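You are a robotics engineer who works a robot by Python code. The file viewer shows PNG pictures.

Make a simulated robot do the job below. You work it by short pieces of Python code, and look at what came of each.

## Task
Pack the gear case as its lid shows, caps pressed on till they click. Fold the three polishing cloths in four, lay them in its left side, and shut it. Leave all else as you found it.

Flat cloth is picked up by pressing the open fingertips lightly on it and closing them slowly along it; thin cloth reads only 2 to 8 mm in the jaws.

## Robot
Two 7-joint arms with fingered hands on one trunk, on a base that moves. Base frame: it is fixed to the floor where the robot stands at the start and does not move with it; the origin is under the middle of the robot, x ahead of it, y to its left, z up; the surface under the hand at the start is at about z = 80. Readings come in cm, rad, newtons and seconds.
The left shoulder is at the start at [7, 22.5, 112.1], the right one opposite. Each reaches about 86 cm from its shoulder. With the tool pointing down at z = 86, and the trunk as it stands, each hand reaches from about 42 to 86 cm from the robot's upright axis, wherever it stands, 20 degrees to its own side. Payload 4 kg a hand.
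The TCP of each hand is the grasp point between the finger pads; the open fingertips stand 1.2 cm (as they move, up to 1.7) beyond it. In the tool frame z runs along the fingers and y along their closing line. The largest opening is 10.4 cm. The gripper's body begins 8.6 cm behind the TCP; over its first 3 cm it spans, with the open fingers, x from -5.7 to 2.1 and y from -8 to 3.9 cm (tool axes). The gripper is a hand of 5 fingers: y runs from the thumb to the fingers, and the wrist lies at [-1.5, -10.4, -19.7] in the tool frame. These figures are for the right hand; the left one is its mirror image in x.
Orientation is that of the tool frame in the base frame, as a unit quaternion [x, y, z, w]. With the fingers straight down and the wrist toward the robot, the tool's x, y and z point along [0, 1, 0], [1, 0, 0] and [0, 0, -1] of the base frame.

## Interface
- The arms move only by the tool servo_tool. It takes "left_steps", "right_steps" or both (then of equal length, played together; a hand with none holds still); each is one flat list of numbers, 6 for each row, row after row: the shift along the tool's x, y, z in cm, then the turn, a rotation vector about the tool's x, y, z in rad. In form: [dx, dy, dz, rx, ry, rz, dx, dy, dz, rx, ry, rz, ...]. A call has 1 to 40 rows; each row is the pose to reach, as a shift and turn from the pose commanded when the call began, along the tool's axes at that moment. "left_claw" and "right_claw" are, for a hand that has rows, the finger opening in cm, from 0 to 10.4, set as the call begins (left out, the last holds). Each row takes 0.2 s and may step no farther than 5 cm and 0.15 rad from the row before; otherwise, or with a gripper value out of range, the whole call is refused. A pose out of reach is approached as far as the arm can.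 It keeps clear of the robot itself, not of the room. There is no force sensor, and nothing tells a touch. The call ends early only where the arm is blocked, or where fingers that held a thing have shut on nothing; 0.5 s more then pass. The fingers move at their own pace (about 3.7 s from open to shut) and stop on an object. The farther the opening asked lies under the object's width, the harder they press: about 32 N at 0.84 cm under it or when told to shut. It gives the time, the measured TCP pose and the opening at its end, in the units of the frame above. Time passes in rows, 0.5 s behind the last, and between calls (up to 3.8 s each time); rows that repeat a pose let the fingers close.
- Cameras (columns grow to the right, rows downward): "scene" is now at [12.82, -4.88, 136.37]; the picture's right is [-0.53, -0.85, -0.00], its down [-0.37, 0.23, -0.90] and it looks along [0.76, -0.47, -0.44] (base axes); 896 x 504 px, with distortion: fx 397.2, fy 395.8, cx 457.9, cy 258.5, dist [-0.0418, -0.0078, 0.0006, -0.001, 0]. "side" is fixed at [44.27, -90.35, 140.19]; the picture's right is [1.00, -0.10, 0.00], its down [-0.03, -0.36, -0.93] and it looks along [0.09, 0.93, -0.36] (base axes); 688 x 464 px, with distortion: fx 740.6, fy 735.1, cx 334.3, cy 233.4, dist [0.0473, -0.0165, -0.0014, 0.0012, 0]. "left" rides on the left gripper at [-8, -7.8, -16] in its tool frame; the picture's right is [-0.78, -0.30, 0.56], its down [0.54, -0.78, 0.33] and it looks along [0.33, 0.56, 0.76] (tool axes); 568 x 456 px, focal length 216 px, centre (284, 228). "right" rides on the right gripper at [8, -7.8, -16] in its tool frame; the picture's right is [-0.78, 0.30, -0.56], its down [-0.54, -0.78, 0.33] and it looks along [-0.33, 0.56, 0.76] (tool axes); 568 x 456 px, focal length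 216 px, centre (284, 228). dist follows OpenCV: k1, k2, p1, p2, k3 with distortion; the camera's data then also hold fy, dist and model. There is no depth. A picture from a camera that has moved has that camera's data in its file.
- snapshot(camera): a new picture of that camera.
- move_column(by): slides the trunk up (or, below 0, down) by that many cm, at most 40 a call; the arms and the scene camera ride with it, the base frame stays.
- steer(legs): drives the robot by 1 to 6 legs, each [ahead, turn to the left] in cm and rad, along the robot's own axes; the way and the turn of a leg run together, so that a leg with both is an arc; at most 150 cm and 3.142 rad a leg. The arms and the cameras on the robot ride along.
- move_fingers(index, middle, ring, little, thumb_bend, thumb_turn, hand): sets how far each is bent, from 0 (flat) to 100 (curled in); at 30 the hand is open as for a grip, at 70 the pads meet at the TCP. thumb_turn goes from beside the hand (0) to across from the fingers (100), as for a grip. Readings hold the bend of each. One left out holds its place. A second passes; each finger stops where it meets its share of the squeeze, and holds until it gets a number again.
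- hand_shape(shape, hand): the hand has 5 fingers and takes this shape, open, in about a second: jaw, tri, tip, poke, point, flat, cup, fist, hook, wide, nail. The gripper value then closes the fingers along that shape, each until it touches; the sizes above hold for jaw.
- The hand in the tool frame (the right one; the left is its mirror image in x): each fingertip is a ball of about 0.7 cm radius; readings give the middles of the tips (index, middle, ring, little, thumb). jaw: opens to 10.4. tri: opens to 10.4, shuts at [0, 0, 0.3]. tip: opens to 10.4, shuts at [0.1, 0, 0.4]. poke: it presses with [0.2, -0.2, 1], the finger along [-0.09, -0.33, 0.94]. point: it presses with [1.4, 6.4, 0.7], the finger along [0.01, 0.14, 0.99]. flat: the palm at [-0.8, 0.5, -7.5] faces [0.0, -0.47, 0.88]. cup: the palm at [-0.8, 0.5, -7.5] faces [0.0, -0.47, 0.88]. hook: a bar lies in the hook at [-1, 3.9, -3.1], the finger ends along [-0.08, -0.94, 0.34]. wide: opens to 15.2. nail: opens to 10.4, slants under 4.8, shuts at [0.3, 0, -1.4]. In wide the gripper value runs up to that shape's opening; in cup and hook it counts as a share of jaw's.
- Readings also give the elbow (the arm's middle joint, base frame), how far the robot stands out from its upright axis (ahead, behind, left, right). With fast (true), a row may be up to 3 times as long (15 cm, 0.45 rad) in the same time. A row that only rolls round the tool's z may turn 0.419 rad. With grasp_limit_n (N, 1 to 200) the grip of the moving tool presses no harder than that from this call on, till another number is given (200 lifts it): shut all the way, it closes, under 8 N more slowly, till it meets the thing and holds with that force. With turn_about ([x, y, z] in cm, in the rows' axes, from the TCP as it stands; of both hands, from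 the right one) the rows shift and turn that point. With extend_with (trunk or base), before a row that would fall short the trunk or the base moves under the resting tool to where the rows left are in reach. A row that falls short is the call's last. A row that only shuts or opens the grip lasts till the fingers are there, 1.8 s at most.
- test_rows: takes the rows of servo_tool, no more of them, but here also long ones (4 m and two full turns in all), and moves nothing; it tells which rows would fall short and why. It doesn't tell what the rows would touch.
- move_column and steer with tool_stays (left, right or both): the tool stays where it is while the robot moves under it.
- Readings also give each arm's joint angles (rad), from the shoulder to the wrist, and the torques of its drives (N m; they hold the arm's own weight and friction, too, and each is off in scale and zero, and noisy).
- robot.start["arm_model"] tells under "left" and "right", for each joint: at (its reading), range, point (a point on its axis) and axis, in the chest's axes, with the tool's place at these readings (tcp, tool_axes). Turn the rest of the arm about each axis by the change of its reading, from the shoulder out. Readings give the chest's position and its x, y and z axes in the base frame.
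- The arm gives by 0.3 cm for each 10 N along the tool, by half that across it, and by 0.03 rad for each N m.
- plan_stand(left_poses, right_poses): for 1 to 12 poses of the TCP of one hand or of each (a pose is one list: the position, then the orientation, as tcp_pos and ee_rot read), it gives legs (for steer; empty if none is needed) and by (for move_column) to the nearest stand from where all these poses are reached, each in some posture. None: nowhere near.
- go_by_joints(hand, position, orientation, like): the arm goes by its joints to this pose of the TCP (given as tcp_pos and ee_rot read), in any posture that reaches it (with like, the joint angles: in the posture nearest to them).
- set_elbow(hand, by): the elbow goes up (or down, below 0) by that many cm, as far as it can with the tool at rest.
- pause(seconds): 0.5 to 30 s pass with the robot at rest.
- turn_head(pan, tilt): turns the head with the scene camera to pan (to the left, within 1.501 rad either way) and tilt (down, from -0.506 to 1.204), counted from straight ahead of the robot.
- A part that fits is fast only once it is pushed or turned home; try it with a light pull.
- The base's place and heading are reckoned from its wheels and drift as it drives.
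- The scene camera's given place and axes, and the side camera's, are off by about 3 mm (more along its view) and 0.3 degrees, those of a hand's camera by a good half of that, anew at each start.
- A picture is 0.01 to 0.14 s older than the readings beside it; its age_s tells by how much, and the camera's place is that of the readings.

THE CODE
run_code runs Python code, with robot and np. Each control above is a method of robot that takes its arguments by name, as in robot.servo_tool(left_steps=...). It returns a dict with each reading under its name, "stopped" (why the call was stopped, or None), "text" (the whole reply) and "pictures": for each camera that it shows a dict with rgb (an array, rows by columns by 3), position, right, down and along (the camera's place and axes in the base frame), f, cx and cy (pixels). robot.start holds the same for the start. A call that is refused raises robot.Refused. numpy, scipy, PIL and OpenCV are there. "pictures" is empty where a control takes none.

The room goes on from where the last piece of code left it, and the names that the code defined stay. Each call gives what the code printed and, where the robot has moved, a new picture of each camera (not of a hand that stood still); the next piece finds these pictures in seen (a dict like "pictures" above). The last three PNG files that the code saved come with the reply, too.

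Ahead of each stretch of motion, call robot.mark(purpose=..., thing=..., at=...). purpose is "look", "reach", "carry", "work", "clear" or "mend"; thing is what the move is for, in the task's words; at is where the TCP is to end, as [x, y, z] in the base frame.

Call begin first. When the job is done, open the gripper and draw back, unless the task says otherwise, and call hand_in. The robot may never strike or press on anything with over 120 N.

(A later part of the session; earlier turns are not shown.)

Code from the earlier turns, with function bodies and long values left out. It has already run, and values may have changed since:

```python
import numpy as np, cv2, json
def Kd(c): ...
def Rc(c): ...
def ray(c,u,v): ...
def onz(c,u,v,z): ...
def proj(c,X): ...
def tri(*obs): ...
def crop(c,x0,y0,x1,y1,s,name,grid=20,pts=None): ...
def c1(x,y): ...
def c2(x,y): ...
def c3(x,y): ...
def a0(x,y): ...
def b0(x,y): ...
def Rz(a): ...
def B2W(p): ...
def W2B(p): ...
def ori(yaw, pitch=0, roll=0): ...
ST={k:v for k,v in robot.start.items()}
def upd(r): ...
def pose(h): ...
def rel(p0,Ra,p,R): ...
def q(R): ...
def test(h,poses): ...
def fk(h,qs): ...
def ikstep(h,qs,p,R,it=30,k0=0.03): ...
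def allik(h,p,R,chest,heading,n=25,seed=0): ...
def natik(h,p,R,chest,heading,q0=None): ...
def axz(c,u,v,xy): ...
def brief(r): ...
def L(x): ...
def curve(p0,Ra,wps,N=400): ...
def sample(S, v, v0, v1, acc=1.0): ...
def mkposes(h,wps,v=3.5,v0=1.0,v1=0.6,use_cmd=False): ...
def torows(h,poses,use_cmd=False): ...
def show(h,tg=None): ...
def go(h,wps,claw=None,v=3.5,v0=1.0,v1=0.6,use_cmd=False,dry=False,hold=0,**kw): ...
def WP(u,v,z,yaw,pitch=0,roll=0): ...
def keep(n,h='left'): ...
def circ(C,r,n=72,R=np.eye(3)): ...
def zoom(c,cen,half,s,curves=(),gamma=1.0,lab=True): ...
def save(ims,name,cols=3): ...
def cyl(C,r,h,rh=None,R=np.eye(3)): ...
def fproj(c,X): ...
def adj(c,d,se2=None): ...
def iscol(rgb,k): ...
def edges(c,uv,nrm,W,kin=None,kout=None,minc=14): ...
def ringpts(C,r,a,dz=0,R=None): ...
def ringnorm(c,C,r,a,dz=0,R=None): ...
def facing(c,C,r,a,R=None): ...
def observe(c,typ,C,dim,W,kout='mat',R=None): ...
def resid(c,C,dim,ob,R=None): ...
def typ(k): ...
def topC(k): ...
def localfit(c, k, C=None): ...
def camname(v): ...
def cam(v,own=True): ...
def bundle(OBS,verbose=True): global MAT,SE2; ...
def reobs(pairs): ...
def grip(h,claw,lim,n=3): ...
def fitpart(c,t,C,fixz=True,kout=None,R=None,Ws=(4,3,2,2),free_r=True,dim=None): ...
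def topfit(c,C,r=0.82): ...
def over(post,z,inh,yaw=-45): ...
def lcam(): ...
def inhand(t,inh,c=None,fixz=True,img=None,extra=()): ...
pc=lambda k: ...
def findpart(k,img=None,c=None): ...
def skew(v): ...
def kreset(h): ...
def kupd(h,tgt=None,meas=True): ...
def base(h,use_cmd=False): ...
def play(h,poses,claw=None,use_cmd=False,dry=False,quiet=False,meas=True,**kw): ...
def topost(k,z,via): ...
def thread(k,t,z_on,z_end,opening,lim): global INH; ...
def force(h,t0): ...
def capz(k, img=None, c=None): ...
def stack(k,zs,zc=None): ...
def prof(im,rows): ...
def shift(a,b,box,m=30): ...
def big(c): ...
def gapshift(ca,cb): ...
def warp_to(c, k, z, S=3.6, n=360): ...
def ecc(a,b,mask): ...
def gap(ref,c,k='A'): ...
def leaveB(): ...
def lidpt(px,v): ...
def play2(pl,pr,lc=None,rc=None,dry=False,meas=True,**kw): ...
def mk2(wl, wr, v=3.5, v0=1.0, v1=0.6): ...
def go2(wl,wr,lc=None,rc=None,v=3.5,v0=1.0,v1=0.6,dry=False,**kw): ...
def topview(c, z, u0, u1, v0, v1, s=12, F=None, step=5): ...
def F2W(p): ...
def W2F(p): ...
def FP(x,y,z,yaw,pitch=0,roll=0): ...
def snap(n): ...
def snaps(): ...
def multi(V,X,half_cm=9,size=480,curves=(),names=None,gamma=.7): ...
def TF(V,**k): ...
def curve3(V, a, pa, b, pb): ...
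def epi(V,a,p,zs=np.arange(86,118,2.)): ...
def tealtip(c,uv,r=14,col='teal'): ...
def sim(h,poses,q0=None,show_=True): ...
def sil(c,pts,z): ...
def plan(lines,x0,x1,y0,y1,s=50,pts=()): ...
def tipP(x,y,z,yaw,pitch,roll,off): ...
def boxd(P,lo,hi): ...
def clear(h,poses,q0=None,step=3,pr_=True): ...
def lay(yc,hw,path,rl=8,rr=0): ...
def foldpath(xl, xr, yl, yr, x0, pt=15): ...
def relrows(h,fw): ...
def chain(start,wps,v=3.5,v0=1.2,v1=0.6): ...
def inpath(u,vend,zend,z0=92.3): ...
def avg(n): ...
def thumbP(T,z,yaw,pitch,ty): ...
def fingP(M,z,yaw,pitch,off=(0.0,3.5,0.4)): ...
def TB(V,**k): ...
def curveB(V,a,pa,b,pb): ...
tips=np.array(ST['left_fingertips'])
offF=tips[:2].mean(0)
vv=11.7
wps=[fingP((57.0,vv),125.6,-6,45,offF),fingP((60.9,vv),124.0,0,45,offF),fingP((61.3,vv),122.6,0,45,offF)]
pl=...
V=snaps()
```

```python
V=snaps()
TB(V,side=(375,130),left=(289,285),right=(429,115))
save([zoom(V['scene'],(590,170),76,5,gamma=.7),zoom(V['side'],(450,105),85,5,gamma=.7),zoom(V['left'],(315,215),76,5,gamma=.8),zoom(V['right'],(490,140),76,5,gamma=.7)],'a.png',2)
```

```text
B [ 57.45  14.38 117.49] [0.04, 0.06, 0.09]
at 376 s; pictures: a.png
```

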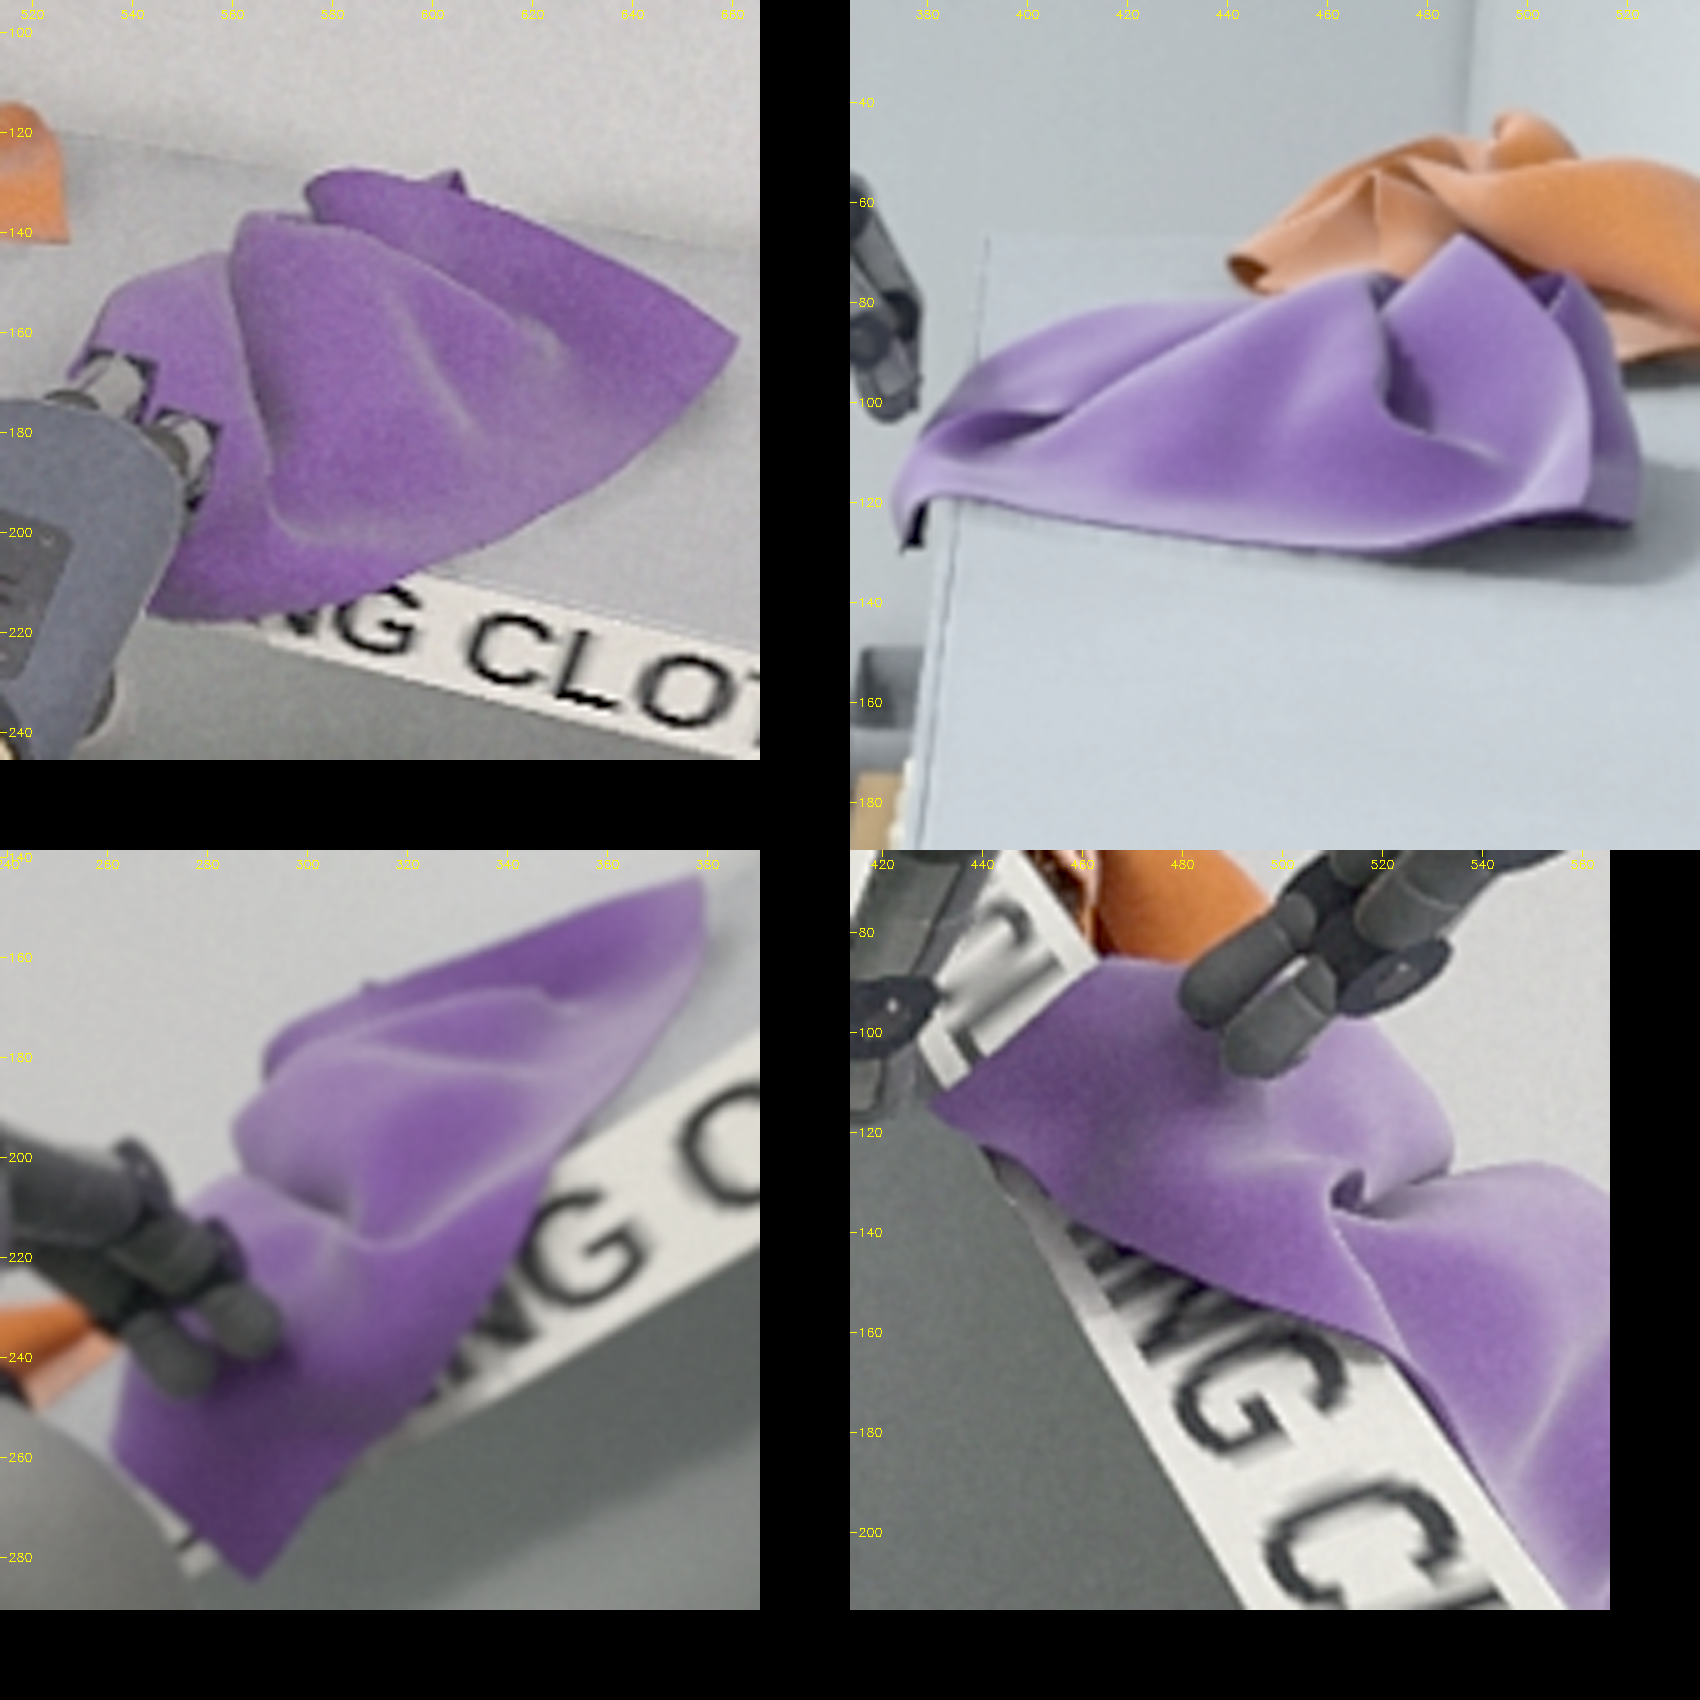

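```python
offW=np.array([0.03,4.9,0.36]);vv=12.0
wps=[fingP((57.0,vv),125.5,0,38,offW),fingP((61.5,vv),127.0,0,30,offW),fingP((63.8,vv),125.4,0,28,offW),fingP((63.8,vv),122.7,0,28,offW)]
pl=mkposes('left',wps,v=1.8,v0=1.0,v1=0.7)
pl+=[fingP((u,vv),z,0,28,offW) for u,z in((63.8,122.1),(63.7,121.7),(63.2,121.65),(62.4,121.65),(61.4,121.65),(60.4,121.65),(59.5,121.65),(58.8,121.75),(58.1,122.3),(57.0,122.8))]
n1=len(pl)
pl2=chain(pl[-1],[WP(49,16,119,5,18,-35),WP(53,22.5,114,15,0,-88)],v=4.2,v0=1.5,v1=0.8)
qs=clear('left',pl,step=4);clear('left',pl2,qs)
print([W2B(p+R@np.array([0,-5.05,0.3])).round(1).tolist() for p,R in pl])
play('left',pl+pl2,dry=True)
```

```text
0 [ 53.8 -10.  121.2] [ 1.51  0.31 -1.56  2.07  0.13 -1.38  1.52] e 0.0 elbB [ 24.  43. 128.] shelf 7.5 lid 26.1
4 [ 57.  -11.2 124.8] [ 1.63  0.25 -1.44  1.86  0.55 -1.3   1.31] e 0.0 elbB [ 25.  42. 132.] shelf 8.0 lid 27.3
8 [ 59.3 -12.2 120.7] [ 1.57  0.22 -1.48  1.75  0.52 -1.23  1.29] e 0.0 elbB [ 26.  41. 130.] shelf 3.3 lid 23.1
12 [ 58.  -11.6 119.7] [ 1.54  0.24 -1.48  1.81  0.49 -1.26  1.31] e 0.0 elbB [ 26.  41. 129.] shelf 2.8 lid 22.8
16 [ 54.7 -10.2 119.8] [ 1.54  0.28 -1.47  1.95  0.48 -1.35  1.36] e 0.0 elbB [ 25.  42. 129.] shelf 5.2 lid 24.5
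18 [ 53.   -9.5 120.8] [ 1.55  0.3  -1.45  2.01  0.5  -1.4   1.37] e 0.0 elbB [ 25.  43. 130.] shelf 7.2 lid 26.1
left min clearance [ 2.4 22.4]
0 [ 52.6  -8.9 120.7] [ 1.53  0.34 -1.43  2.04  0.52 -1.36  1.38] e 0.0 elbB [ 24.  44. 129.] shelf 7.5 lid 26.7
3 [ 51.3  -5.8 119.7] [ 1.38  0.58 -1.31  2.12  0.68 -1.05  1.41] e 0.0 elbB [ 18.  49. 125.] shelf 7.8 lid 29.1
6 [ 52.   -3.2 118.1] [ 1.2   0.75 -1.23  2.05  0.88 -0.65  1.39] e 0.0 elbB [ 12.  52. 122.] shelf 6.5 lid 30.4
9 [ 54.2  -1.2 116.2] [ 1.1   0.82 -1.28  1.9   1.23 -0.24  1.25] e 0.0 elbB [  9.  53. 120.] shelf 5.1 lid 31.0
12 [ 56.6  -0.2 114.6] [ 0.82  0.72 -1.02  1.73  2.   -0.27  0.52] e 0.0 elbB [  8.  50. 113.] shelf 4.2 lid 31.0
14 [ 57.6   0.  114. ] [ 0.72  0.65 -0.88  1.67  2.07 -0.35  0.43] e 0.0 elbB [  8.  48. 111.] shelf 4.1 lid 30.9
left min clearance [ 4.1 26.7]
[[49.9, 11.8, 117.5], [49.2, 12.0, 118.9], [49.4, 12.0, 120.1], [50.8, 12.0, 121.3], [52.6, 12.0, 122.0], [54.2, 12.0, 121.6], [55.0, 12.0, 120.5], [55.0, 12.0, 119.1], [55.0, 12.0, 118.1], [55.0, 12.0, 117.5], [54.9, 12.0, 117.1], [54.4, 12.0, 117.0], [53.6, 12.0, 117.0], [52.6, 12.0, 117.0], [51.6, 12.0, 117.0], [50.7, 12.0, 117.0], [50.0, 12.0, 117.1], [49.3, 12.0, 117.7], [48.2, 12.0, 118.2]]
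34 rows every row is in reach
at 376 s; pictures: scene, side
```

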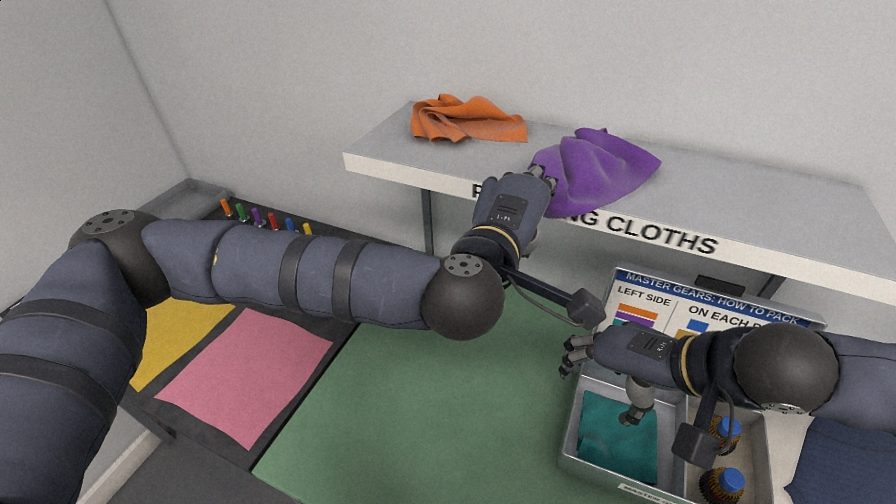

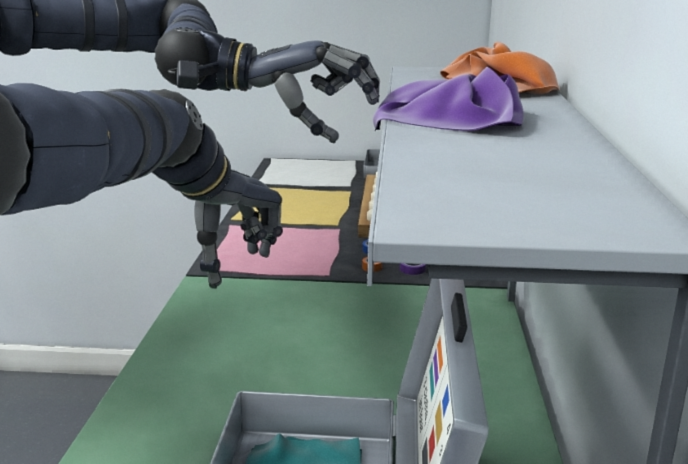

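```python
robot.mark(purpose='work',thing='purple polishing cloth',at=L(pl[-1][0]))
r=play('left',pl,claw=8.5)
wps=[WP(49,16,119,5,18,-35),WP(52,21.5,114,15,0,-88)]
robot.mark(purpose='reach',thing='purple polishing cloth',at=L(wps[-1][0]))
r=go('left',wps,claw=4.5,v=4.2,v0=1.5,v1=0.8)
V=snaps()
save(multi(V,B2W([57.5,12,115]),half_cm=9,size=700),'a.png',2)
```

```text
left t=380.4 B=[ 52.49  12.   120.86] w=8.57 q=[ 1.58  0.3  -1.48  2.02  0.51 -1.39  1.39] elb=[ 25.  43. 131.] chest=130.38 err=[-0.01  0.03  0.04] rerr=[ 0.003 -0.002 -0.001]
left t=383.8 B=[ 52.05  21.48 113.94] w=4.42 q=[ 1.4   0.76 -1.87  1.71  1.23  0.37  1.68] elb=[ 12.  53. 126.] chest=130.51 err=[ 0.05 -0.02 -0.06] rerr=[ 0.003 -0.001 -0.002]
at 384 s; pictures: scene, left, side, a.png
```

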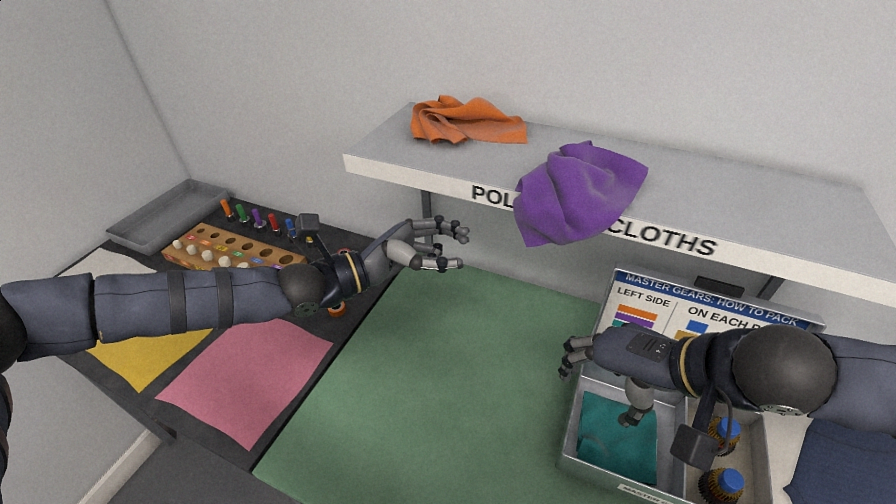

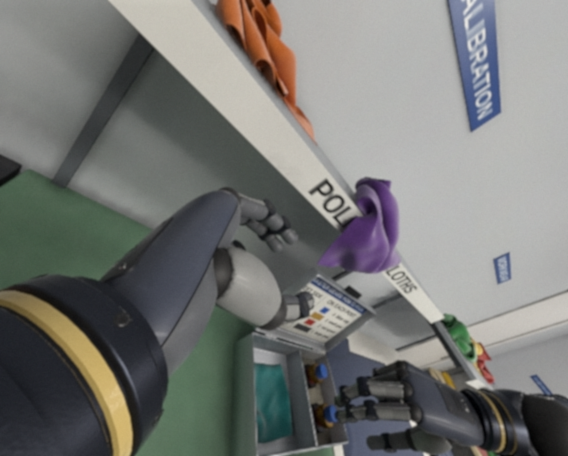

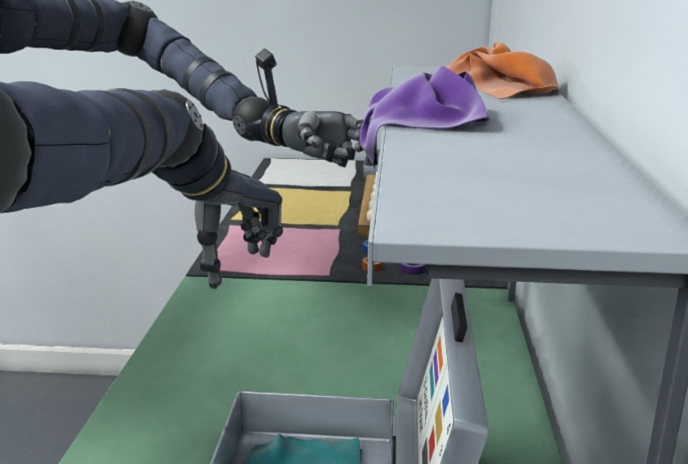

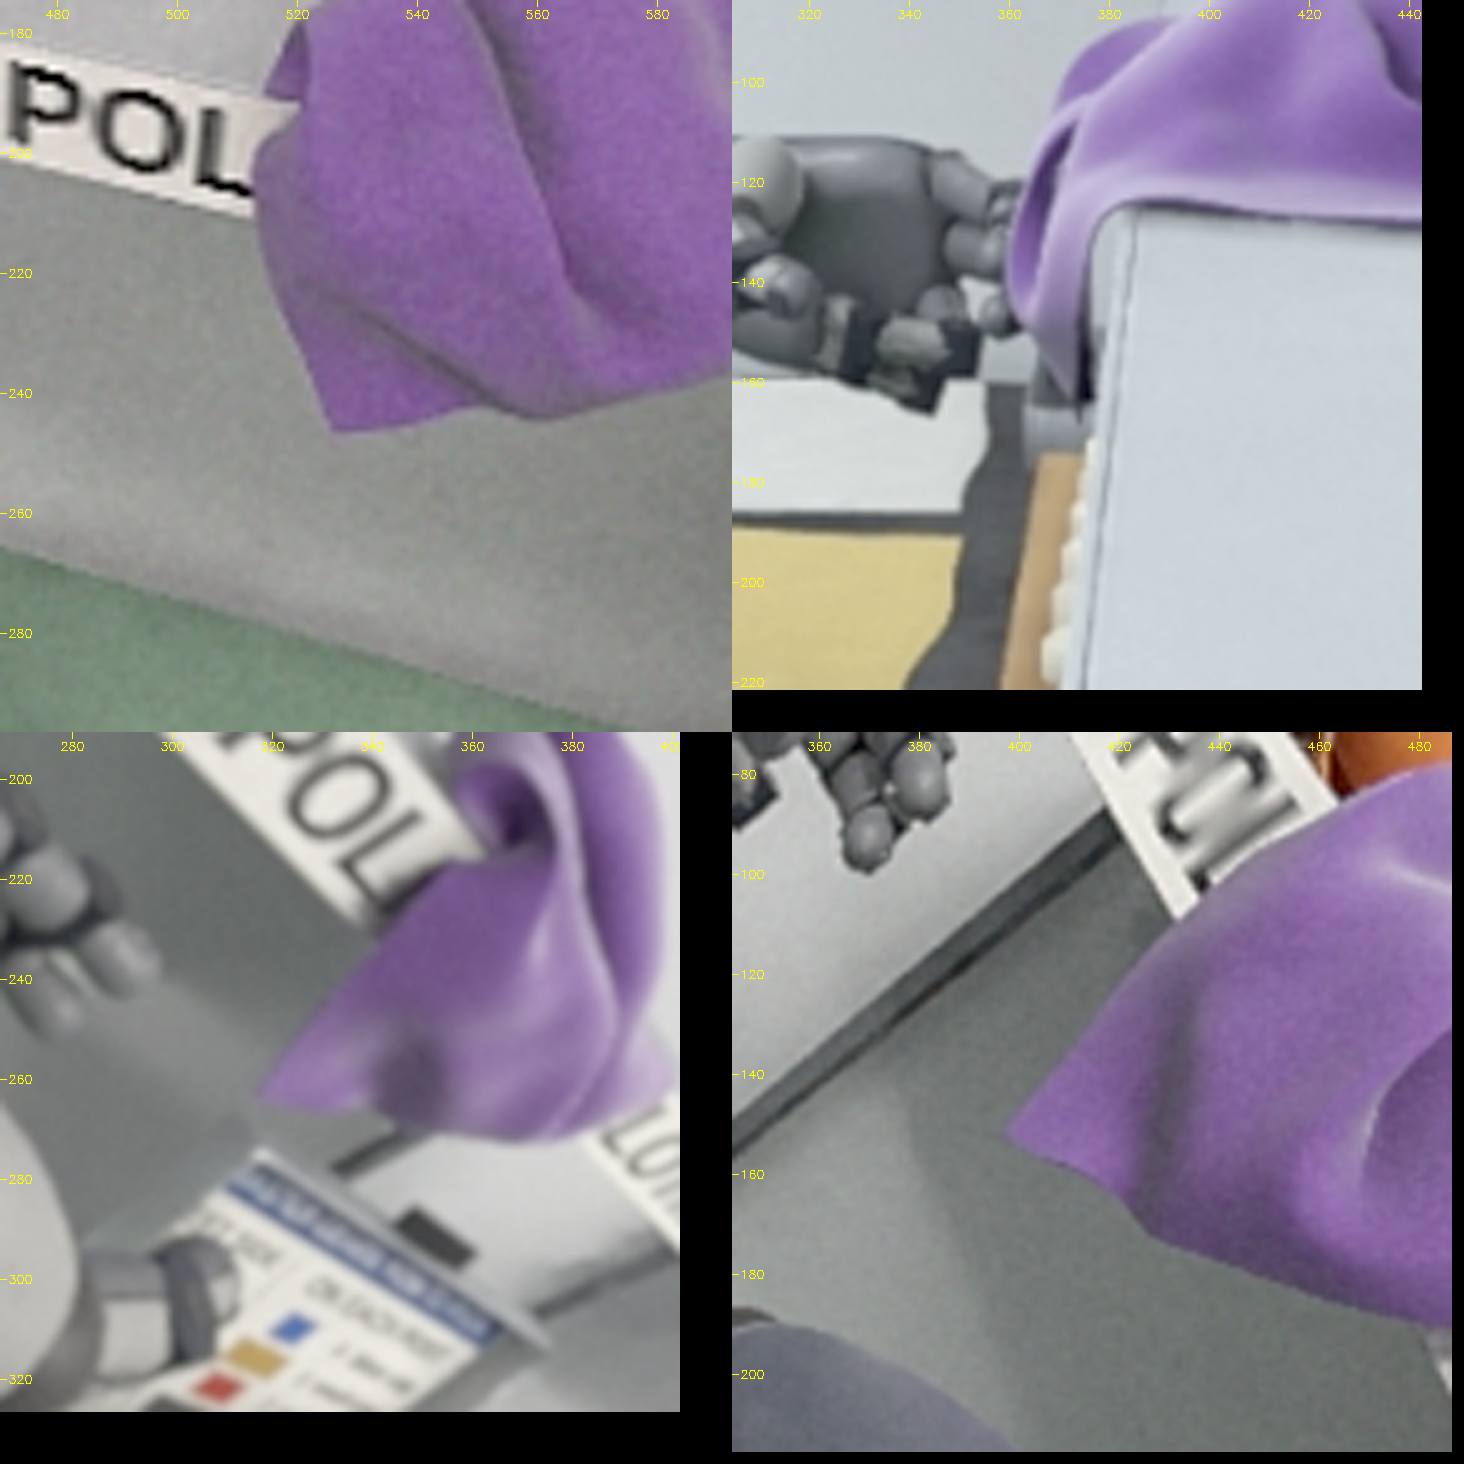

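```python
V=snaps()
C=TB(V,scene=(525.7,247),side=(374,168),left=(316.5,264.5),right=(397,152))
print('left edge');e1=curveB(V,'scene',[(522,238),(518,228),(514,216),(513,205)],'left',[(316.5,264.5),(328,248),(341,231),(355,216),(370,214)])
print('bottom edge');e2=curveB(V,'scene',[(534,246),(543,244),(551,242.5),(560,244.5),(572,242),(590,237)],'right',[(397,152),(410,158),(420,164),(426,172),(445,179),(470,187),(487,190)])
print(np.array(ST['left_fingertips']))
# underside of the label
for uv in((300,196),(320,213),(340,231)): print(W2B(onz(V['left'],*uv,118.0)).round(1))
```

```text
B [ 57.55  12.69 112.73] [0.13, 0.06, 0.12, 0.11]
left edge
(522, 238) [ 57.7  13.4 114. ] 0.02
(518, 228) [ 57.8  14.2 115.6] 0.01
(514, 216) [ 57.9  15.  117.5] 0.01
(513, 205) [ 58.2  15.4 119.1] 0.01
bottom edge
(534, 246) [ 57.2  11.4 113.5] 0.02
(543, 244) [ 57.4  10.1 114.2] 0.0
(551, 242.5) [ 57.6   9.1 114.6] 0.0
(560, 244.5) [ 57.4   7.8 114.8] 0.01
(572, 242) [ 57.4   6.2 115.8] 0.01
(590, 237) [ 57.4   4.1 117.4] 0.01
[[-0.85  2.95  0.43]
 [ 0.89  3.02  0.39]
 [ 2.46 -0.7  -5.52]
 [ 3.66 -0.86 -6.24]
 [ 0.03 -3.03  0.22]]
[ 56.9  23.6 118. ]
[ 57.6  19.8 118. ]
[ 58.2  15.2 118. ]
at 384 s; pictures: none, as the robot has not moved
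```

```python
tg=WP(57.5,11.45,115.65,8,0,-110);zt=tg[1][:,2]
wps=[(tg[0]-6.5*zt,tg[1]),(tg[0]-2.5*zt,tg[1]),tg]
ps=mkposes('left',wps,v=2.2,v0=1.0,v1=0.6);clear('left',ps);play('left',ps,dry=True)
tips=np.array(ST['left_fingertips']);print([W2B(tg[0]+tg[1]@t).round(1) for t in tips])
```

```text
0 [ 57.   -0.9 113.8] [ 1.39  0.73 -1.89  1.65  1.19  0.44  1.76] e 0.0 elbB [ 13.  52. 125.] shelf 4.5 lid 29.8
3 [ 58.8  -3.7 113.5] [ 1.3   0.57 -1.88  1.43  1.1   0.67  1.97] e 0.0 elbB [ 17.  49. 122.] shelf 4.1 lid 26.3
6 [ 58.5  -7.9 114. ] [ 1.22  0.44 -1.81  1.32  1.09  0.74  2.02] e 0.0 elbB [ 20.  46. 120.] shelf 4.0 lid 21.5
9 [ 57.4 -11.9 115.6] [ 1.2   0.38 -1.73  1.36  1.14  0.64  1.92] e 0.0 elbB [ 21.  44. 119.] shelf 2.3 lid 17.7
left min clearance [ 2.3 17.7]
10 rows every row is in reach
[array([ 60.4,  11.7, 116.6]), array([ 60.6,  11.2, 114.9]), array([ 56.2,  15.7, 111.5]), array([ 56. ,  15.9, 110.1]), array([ 54.5,  10.8, 115.7])]
at 384 s; pictures: scene, side
```

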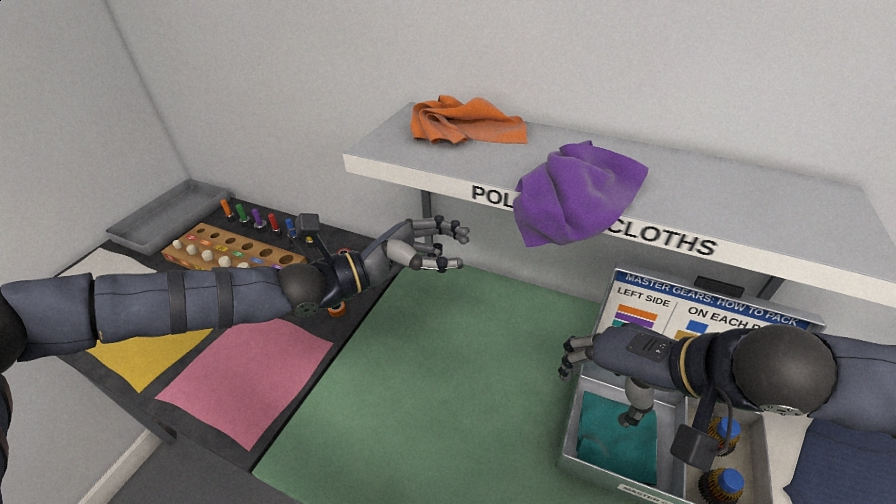

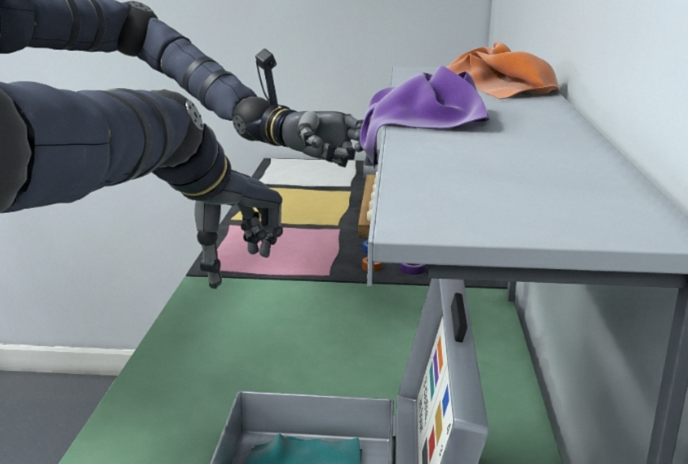

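```python
robot.mark(purpose='reach',thing='purple polishing cloth',at=L(tg[0]))
r=play('left',ps)
r=grip('left',0,20,1)
V=snaps()
save(multi(V,tg[0],half_cm=7,size=700),'a.png',2)
```

```text
left t=386.2 B=[ 57.44  11.43 115.63] w=4.42 q=[ 1.25  0.38 -1.82  1.37  1.23  0.68  1.89] elb=[ 21.  44. 120.] chest=130.45 err=[-0.06 -0.02 -0.02] rerr=[-0.001  0.002  0.001]
left t=388.9 B=[ 57.48  11.41 115.61] w=0.0 q=[ 1.25  0.37 -1.82  1.37  1.23  0.68  1.88] elb=[ 21.  44. 120.] chest=130.45
None [[-0.88, 0.08, 0.41], [0.89, 0.44, 0.54], [2.45, -0.74, -6.09], [3.57, -0.83, -6.77], [0.08, -0.64, 0.44]]
at 389 s; pictures: scene, left, side, a.png
```

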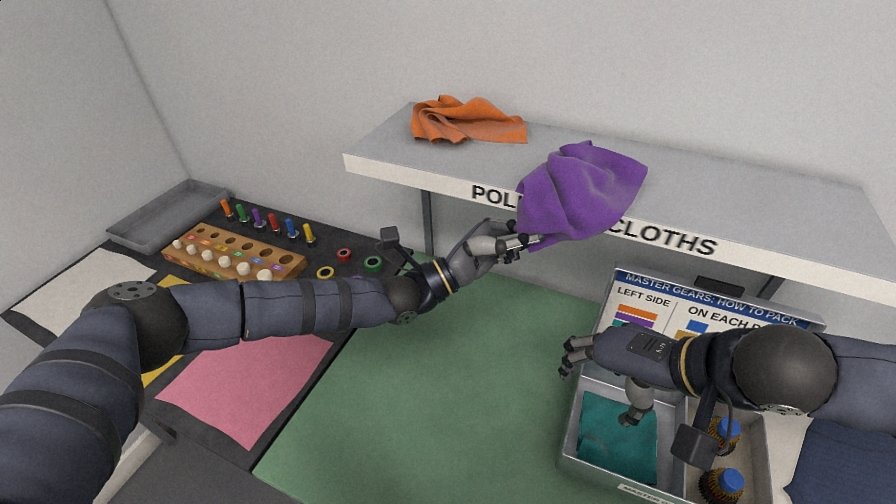

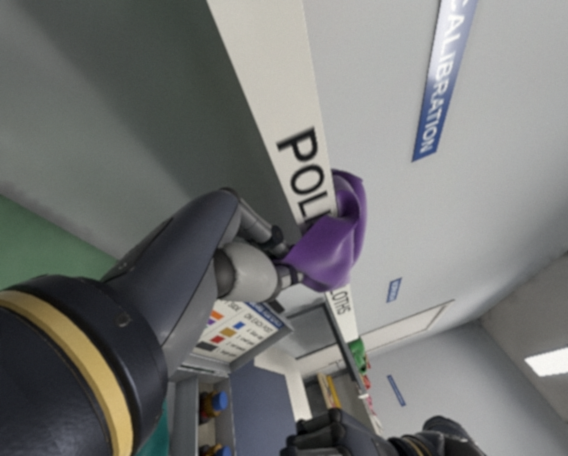

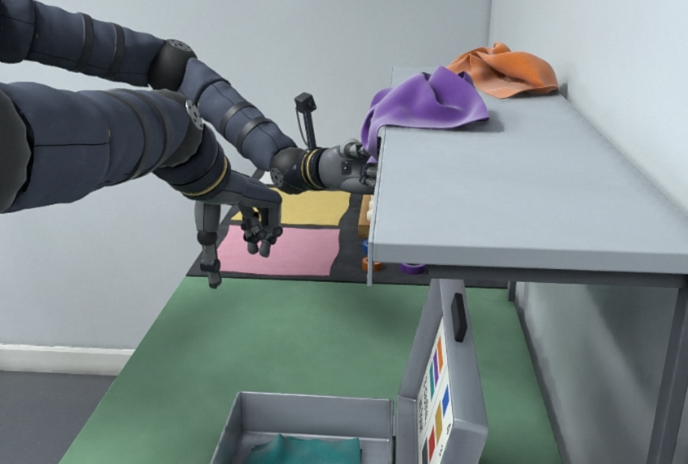

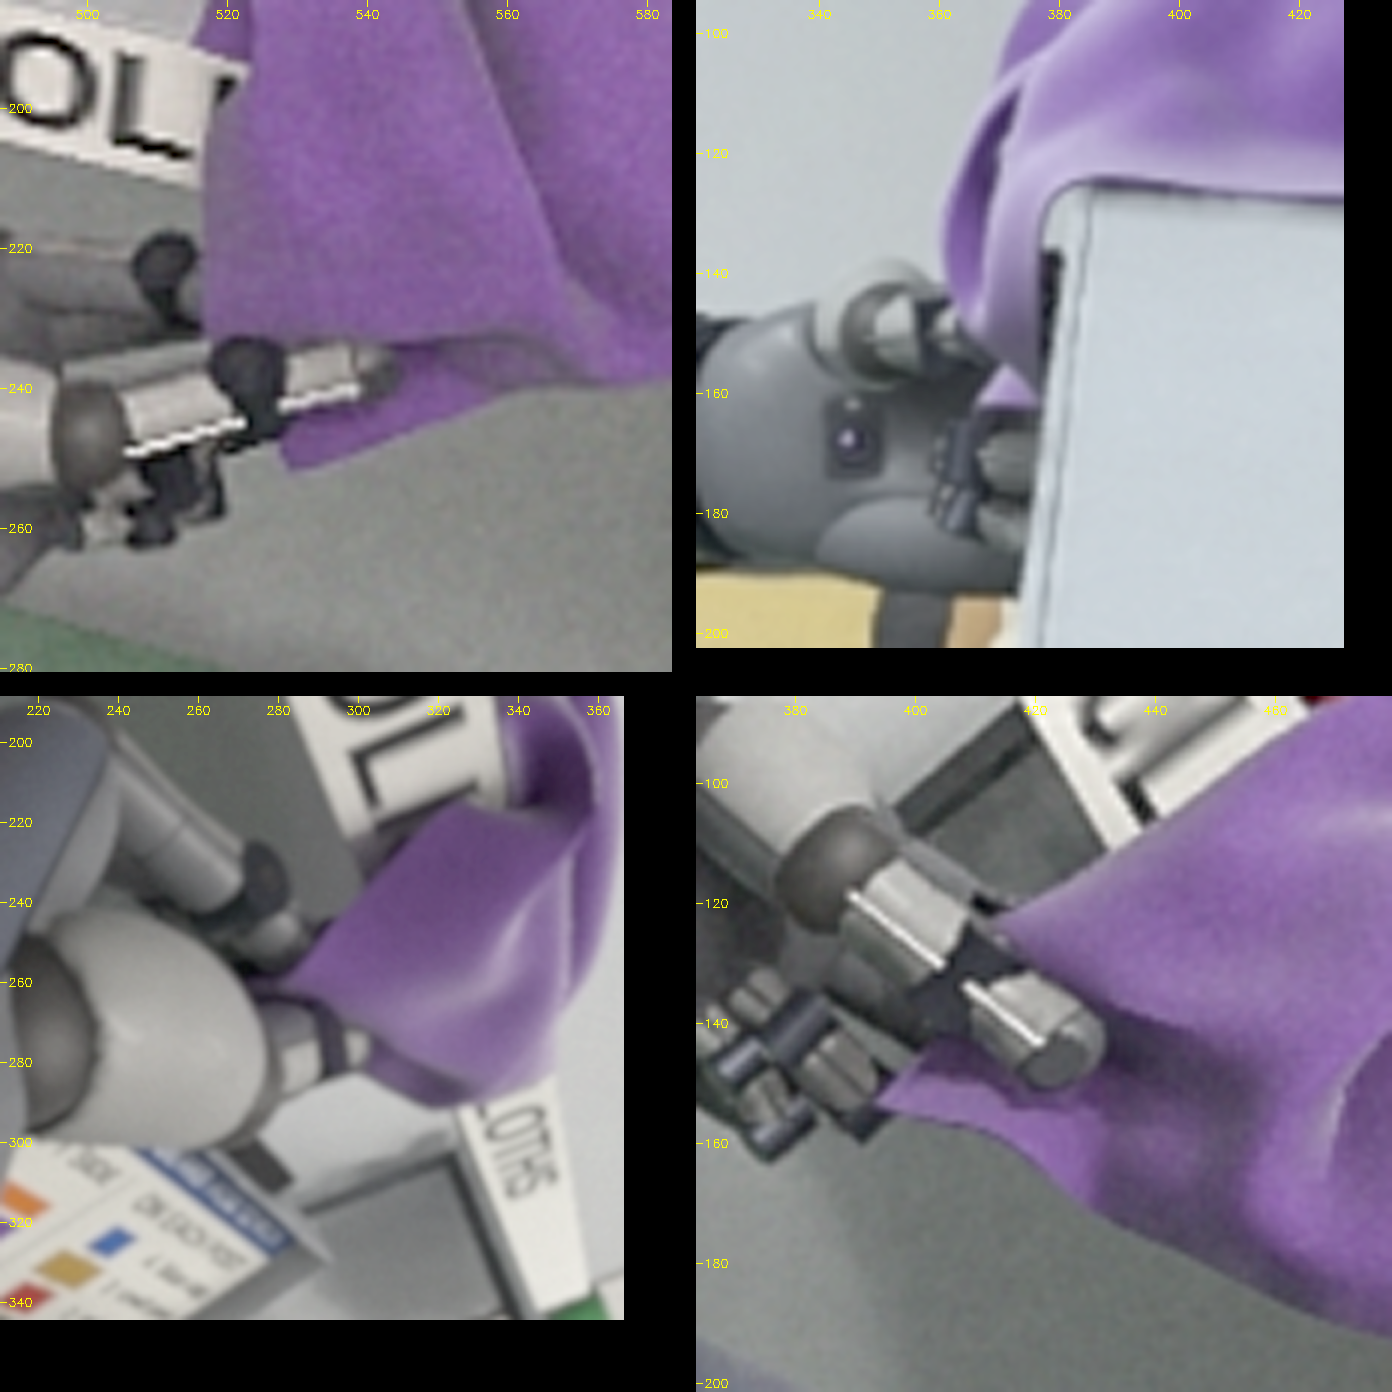

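```python
wl=[WP(52,13,117,2,0,-92),FP(48.5,-2,121.5,-50,0,-45),FP(46,3,122,-110,0,0)]
wr=[FP(39.5,-19,104.5,40,3,15),FP(42,-18,103.5,30,0,50),FP(44,-13.5,103,20,0,80)]
pl,pr=mk2(wl,wr,v=3.8)
play2(pl,pr,dry=True);clear('left',pl);clear('right',pr)
```

```text
25 rows ['every row is in reach']
0 [ 56.6 -11.4 115.8] [ 1.27  0.41 -1.82  1.41  1.21  0.65  1.88] e 0.0 elbB [ 21.  45. 121.] shelf 2.0 lid 18.4
3 [ 52.8  -8.2 117.1] [ 1.5   0.57 -1.95  1.65  1.04  0.46  1.97] e 0.0 elbB [ 18.  50. 128.] shelf 2.2 lid 23.0
6 [ 50.6  -5.5 119.1] [ 1.85  0.56 -2.21  1.68  0.73  0.53  2.24] e 0.0 elbB [ 18.  49. 137.] shelf 3.3 lid 26.5
9 [ 49.2  -3.2 120.9] [ 2.12  0.47 -2.39  1.66  0.46  0.65  2.43] e 0.0 elbB [ 17.  46. 145.] shelf 4.9 lid 29.3
12 [ 48.1  -1.4 121.6] [ 2.23  0.41 -2.42  1.62  0.23  0.76  2.44] e 0.0 elbB [ 17.  44. 148.] shelf 6.8 lid 30.7
15 [ 47.2   0.3 121.8] [ 2.22  0.44 -2.33  1.59  0.02  0.87  2.29] e 0.0 elbB [ 16.  45. 148.] shelf 8.9 lid 31.8
18 [ 46.5   1.7 121.9] [ 2.21  0.46 -2.23  1.6  -0.18  0.96  2.14] e 0.0 elbB [ 16.  45. 148.] shelf 11.2 lid 33.0
21 [ 46.1   2.6 122. ] [ 2.2   0.49 -2.14  1.63 -0.35  1.02  2.02] e 0.0 elbB [ 15.  46. 147.] shelf 13.1 lid 33.9
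24 [ 46.   3. 122.] [ 2.18  0.51 -2.07  1.65 -0.45  1.05  1.98] e 0.0 elbB [ 15.  46. 147.] shelf 13.9 lid 34.4
left min clearance [ 1.7 18.4]
0 [ 38.1 -18.4 104.9] [ 1.54  1.35 -1.83  2.45  0.99 -0.72  0.58] e 0.0 elbB [ 36. -44. 130.] shelf 11.0 lid 18.1
3 [ 39.6 -19.  104.5] [ 1.51  1.36 -1.8   2.27  1.48 -0.62  0.25] e 0.0 elbB [ 35. -44. 129.] shelf 8.5 lid 14.6
6 [ 40.7 -19.  104. ] [ 1.41  1.34 -1.75  2.12  1.88 -0.57 -0.  ] e 0.0 elbB [ 36. -44. 129.] shelf 5.8 lid 12.0
9 [ 41.6 -18.5 103.7] [ 1.26  1.3  -1.65  1.98  2.24 -0.59 -0.2 ] e 0.0 elbB [ 36. -43. 127.] shelf 3.0 lid 10.0
12 [ 42.2 -17.7 103.4] [ 1.08  1.27 -1.52  1.89  2.48 -0.62 -0.33] e 0.0 elbB [ 37. -43. 125.] shelf 2.8 lid 8.9
15 [ 42.6 -16.6 103.2] [ 0.9   1.23 -1.37  1.84  2.63 -0.63 -0.41] e 0.0 elbB [ 36. -42. 123.] shelf 4.5 lid 8.5
18 [ 43.2 -15.4 103.1] [ 0.7   1.17 -1.19  1.79  2.72 -0.65 -0.44] e 0.0 elbB [ 36. -42. 120.] shelf 6.8 lid 8.1
21 [ 43.7 -14.1 103. ] [ 0.53  1.09 -1.01  1.75  2.73 -0.67 -0.42] e 0.0 elbB [ 35. -41. 116.] shelf 6.7 lid 8.0
24 [ 44.  -13.5 103. ] [ 0.4   1.02 -0.86  1.73  2.66 -0.7  -0.35] e 0.0 elbB [ 33. -40. 114.] shelf 6.9 lid 8.0
right min clearance [2.5 8. ]
at 392 s; pictures: scene, side
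```

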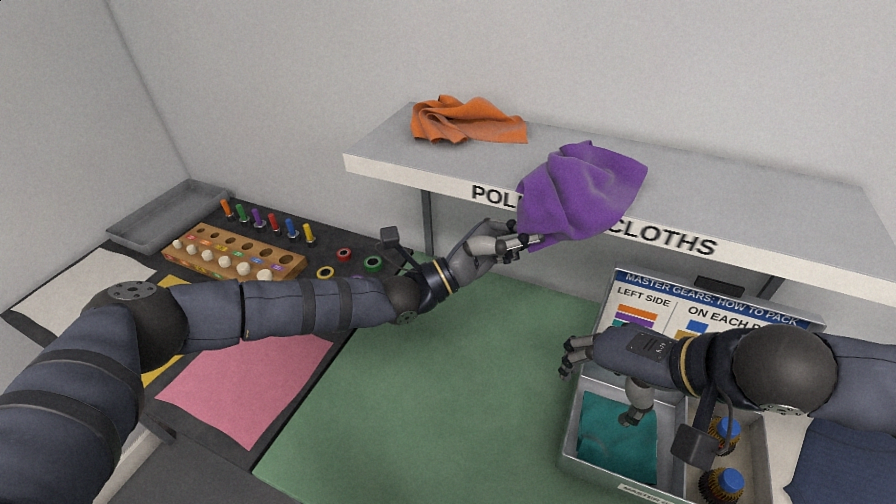

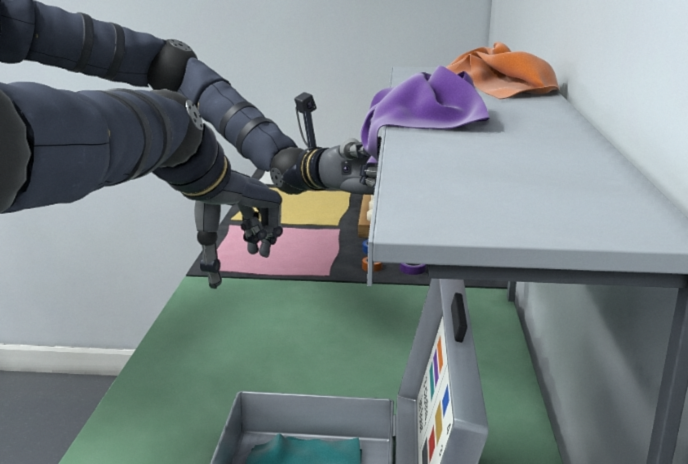

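```python
wl=[WP(51,14,117,10,5,-88),WP(46.5,17,120.5,5,12,-38),FP(46,2.5,122,-55,4,-5),FP(46,3,122,-110,0,0)]
wr=[FP(38,-19,102,38,3,12),FP(38.5,-18,100,28,0,42),FP(41,-15.5,101,22,0,68),FP(44,-13.5,103,20,0,80)]
pl,pr=mk2(wl,wr,v=4.0)
play2(pl,pr,dry=True);clear('left',pl);clear('right',pr)
```

```text
28 rows ['every row is in reach']
0 [ 56.7 -11.2 115.8] [ 1.26  0.42 -1.8   1.43  1.23  0.64  1.84] e 0.0 elbB [ 21.  45. 120.] shelf 2.1 lid 18.6
3 [ 52.7  -7.4 116.9] [ 1.29  0.66 -1.7   1.77  1.32  0.3   1.48] e 0.0 elbB [ 15.  51. 123.] shelf 3.6 lid 24.3
6 [ 51.   -5.  118.4] [ 1.13  0.76 -1.29  1.96  1.13 -0.29  1.38] e 0.0 elbB [ 11.  52. 120.] shelf 5.8 lid 28.4
9 [ 50.   -3.4 120. ] [ 1.31  0.77 -1.28  2.08  1.03 -0.67  1.38] e 0.0 elbB [ 12.  53. 125.] shelf 8.0 lid 31.2
12 [ 48.5  -1.1 121. ] [ 1.5   0.78 -1.33  2.1   1.23 -0.85  1.08] e 0.0 elbB [ 13.  53. 129.] shelf 10.5 lid 33.5
15 [ 46.5   1.7 121.8] [ 1.62  0.78 -1.34  2.07  1.49 -0.99  0.64] e 0.0 elbB [ 12.  53. 132.] shelf 13.0 lid 35.4
18 [ 46.    2.6 122. ] [ 1.65  0.73 -1.33  1.98  1.67 -1.11  0.22] e 0.0 elbB [ 14.  52. 133.] shelf 13.6 lid 35.2
21 [ 46.    2.9 122. ] [ 1.59  0.67 -1.26  1.84  1.89 -1.22 -0.27] e 0.0 elbB [ 16.  51. 132.] shelf 13.6 lid 34.7
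24 [ 46.   3. 122.] [ 1.57  0.59 -1.22  1.71  2.01 -1.37 -0.61] e 0.0 elbB [ 18.  50. 131.] shelf 13.8 lid 34.5
27 [ 46.   3. 122.] [ 1.56  0.54 -1.21  1.65  2.04 -1.45 -0.74] e 0.0 elbB [ 19.  49. 131.] shelf 13.9 lid 34.4
left min clearance [ 2.  18.6]
0 [ 37.9 -18.4 104.6] [ 1.52  1.35 -1.84  2.47  0.94 -0.73  0.61] e 0.0 elbB [ 35. -44. 130.] shelf 11.5 lid 18.3
3 [ 38.  -19.  102.2] [ 1.44  1.37 -1.83  2.36  1.14 -0.61  0.49] e 0.0 elbB [ 35. -44. 129.] shelf 11.3 lid 16.2
6 [ 38.1 -18.8 100.9] [ 1.36  1.37 -1.81  2.24  1.48 -0.48  0.28] e 0.0 elbB [ 35. -45. 128.] shelf 10.0 lid 14.4
9 [ 38.4 -18.3 100.1] [ 1.24  1.36 -1.75  2.12  1.93 -0.42 -0.01] e 0.0 elbB [ 35. -44. 127.] shelf 8.2 lid 12.8
12 [ 38.9 -17.5 100.1] [ 1.03  1.33 -1.59  2.01  2.37 -0.45 -0.32] e 0.0 elbB [ 35. -44. 125.] shelf 7.8 lid 11.7
15 [ 40.2 -16.2 100.6] [ 0.8   1.26 -1.38  1.91  2.66 -0.52 -0.5 ] e 0.0 elbB [ 35. -43. 122.] shelf 8.5 lid 10.4
18 [ 41.4 -15.1 101.2] [ 0.61  1.18 -1.17  1.83  2.75 -0.59 -0.51] e 0.0 elbB [ 35. -42. 119.] shelf 9.2 lid 9.5
21 [ 42.6 -14.3 102. ] [ 0.5   1.11 -1.01  1.78  2.71 -0.64 -0.44] e 0.0 elbB [ 34. -41. 117.] shelf 8.1 lid 8.8
24 [ 43.6 -13.7 102.7] [ 0.41  1.04 -0.87  1.75  2.65 -0.69 -0.35] e 0.0 elbB [ 33. -41. 115.] shelf 7.3 lid 8.3
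27 [ 44.  -13.5 103. ] [ 0.34  0.99 -0.76  1.73  2.57 -0.72 -0.28] e 0.0 elbB [ 32. -40. 113.] shelf 6.9 lid 8.0
right min clearance [6.9 8. ]
at 392 s; pictures: scene, side
```

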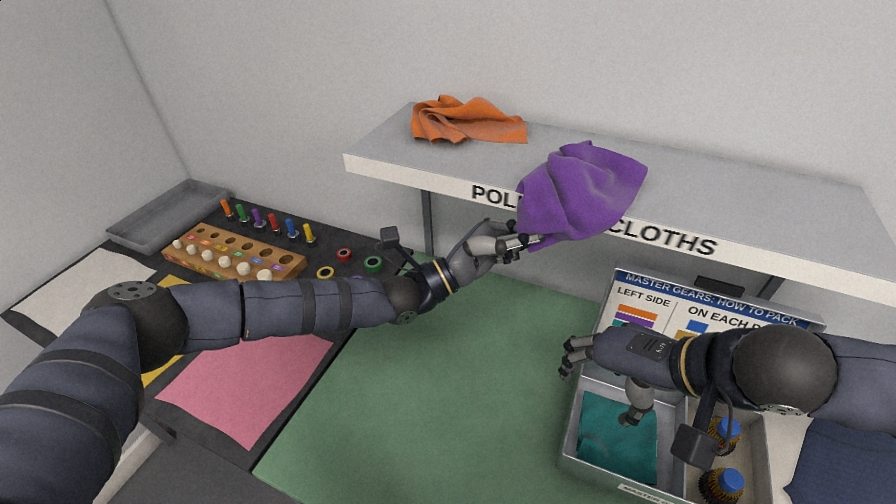

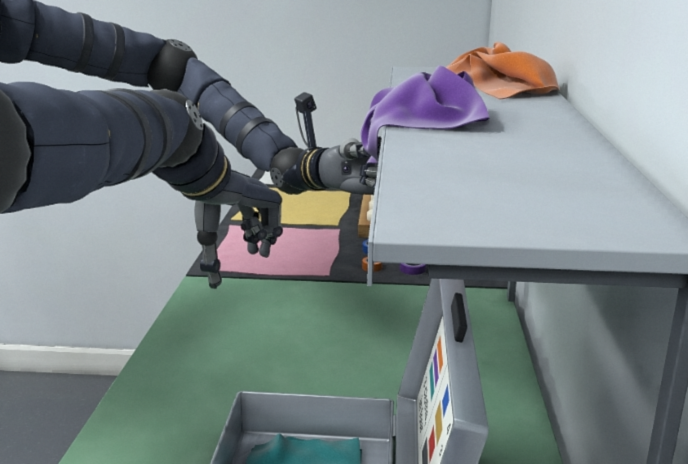

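```python
wl=[WP(51,14,117,10,5,-88),WP(45,17.5,121,5,12,-38),FP(41.5,3.5,123,-55,4,-5),FP(45.5,3,122,-110,0,0)]
pl,pr=mk2(wl,wr,v=4.0)
robot.mark(purpose='carry',thing='purple polishing cloth',at=L(wl[-1][0]))
r=play2(pl,pr,rc=3.5)
```

```text
left t=398.5 B=[ 40.71  20.59 121.97] w=0.0 q=[ 2.03  0.57 -1.84  1.68  2.48 -1.12 -1.  ] elb=[ 16.  48. 143.] chest=130.38 err=[ 0.    0.05 -0.03] rerr=[-0.004  0.002  0.003]
right t=398.5 B=[ 45.81   4.78 102.98] w=3.43 q=[ 0.46  1.05 -0.95  1.74  2.74 -0.67 -0.4 ] elb=[ 34. -40. 115.] chest=130.38 err=[ 0.04  0.01 -0.02] rerr=[-0.004 -0.    -0.003]
at 399 s; pictures: scene, right, left, side
```

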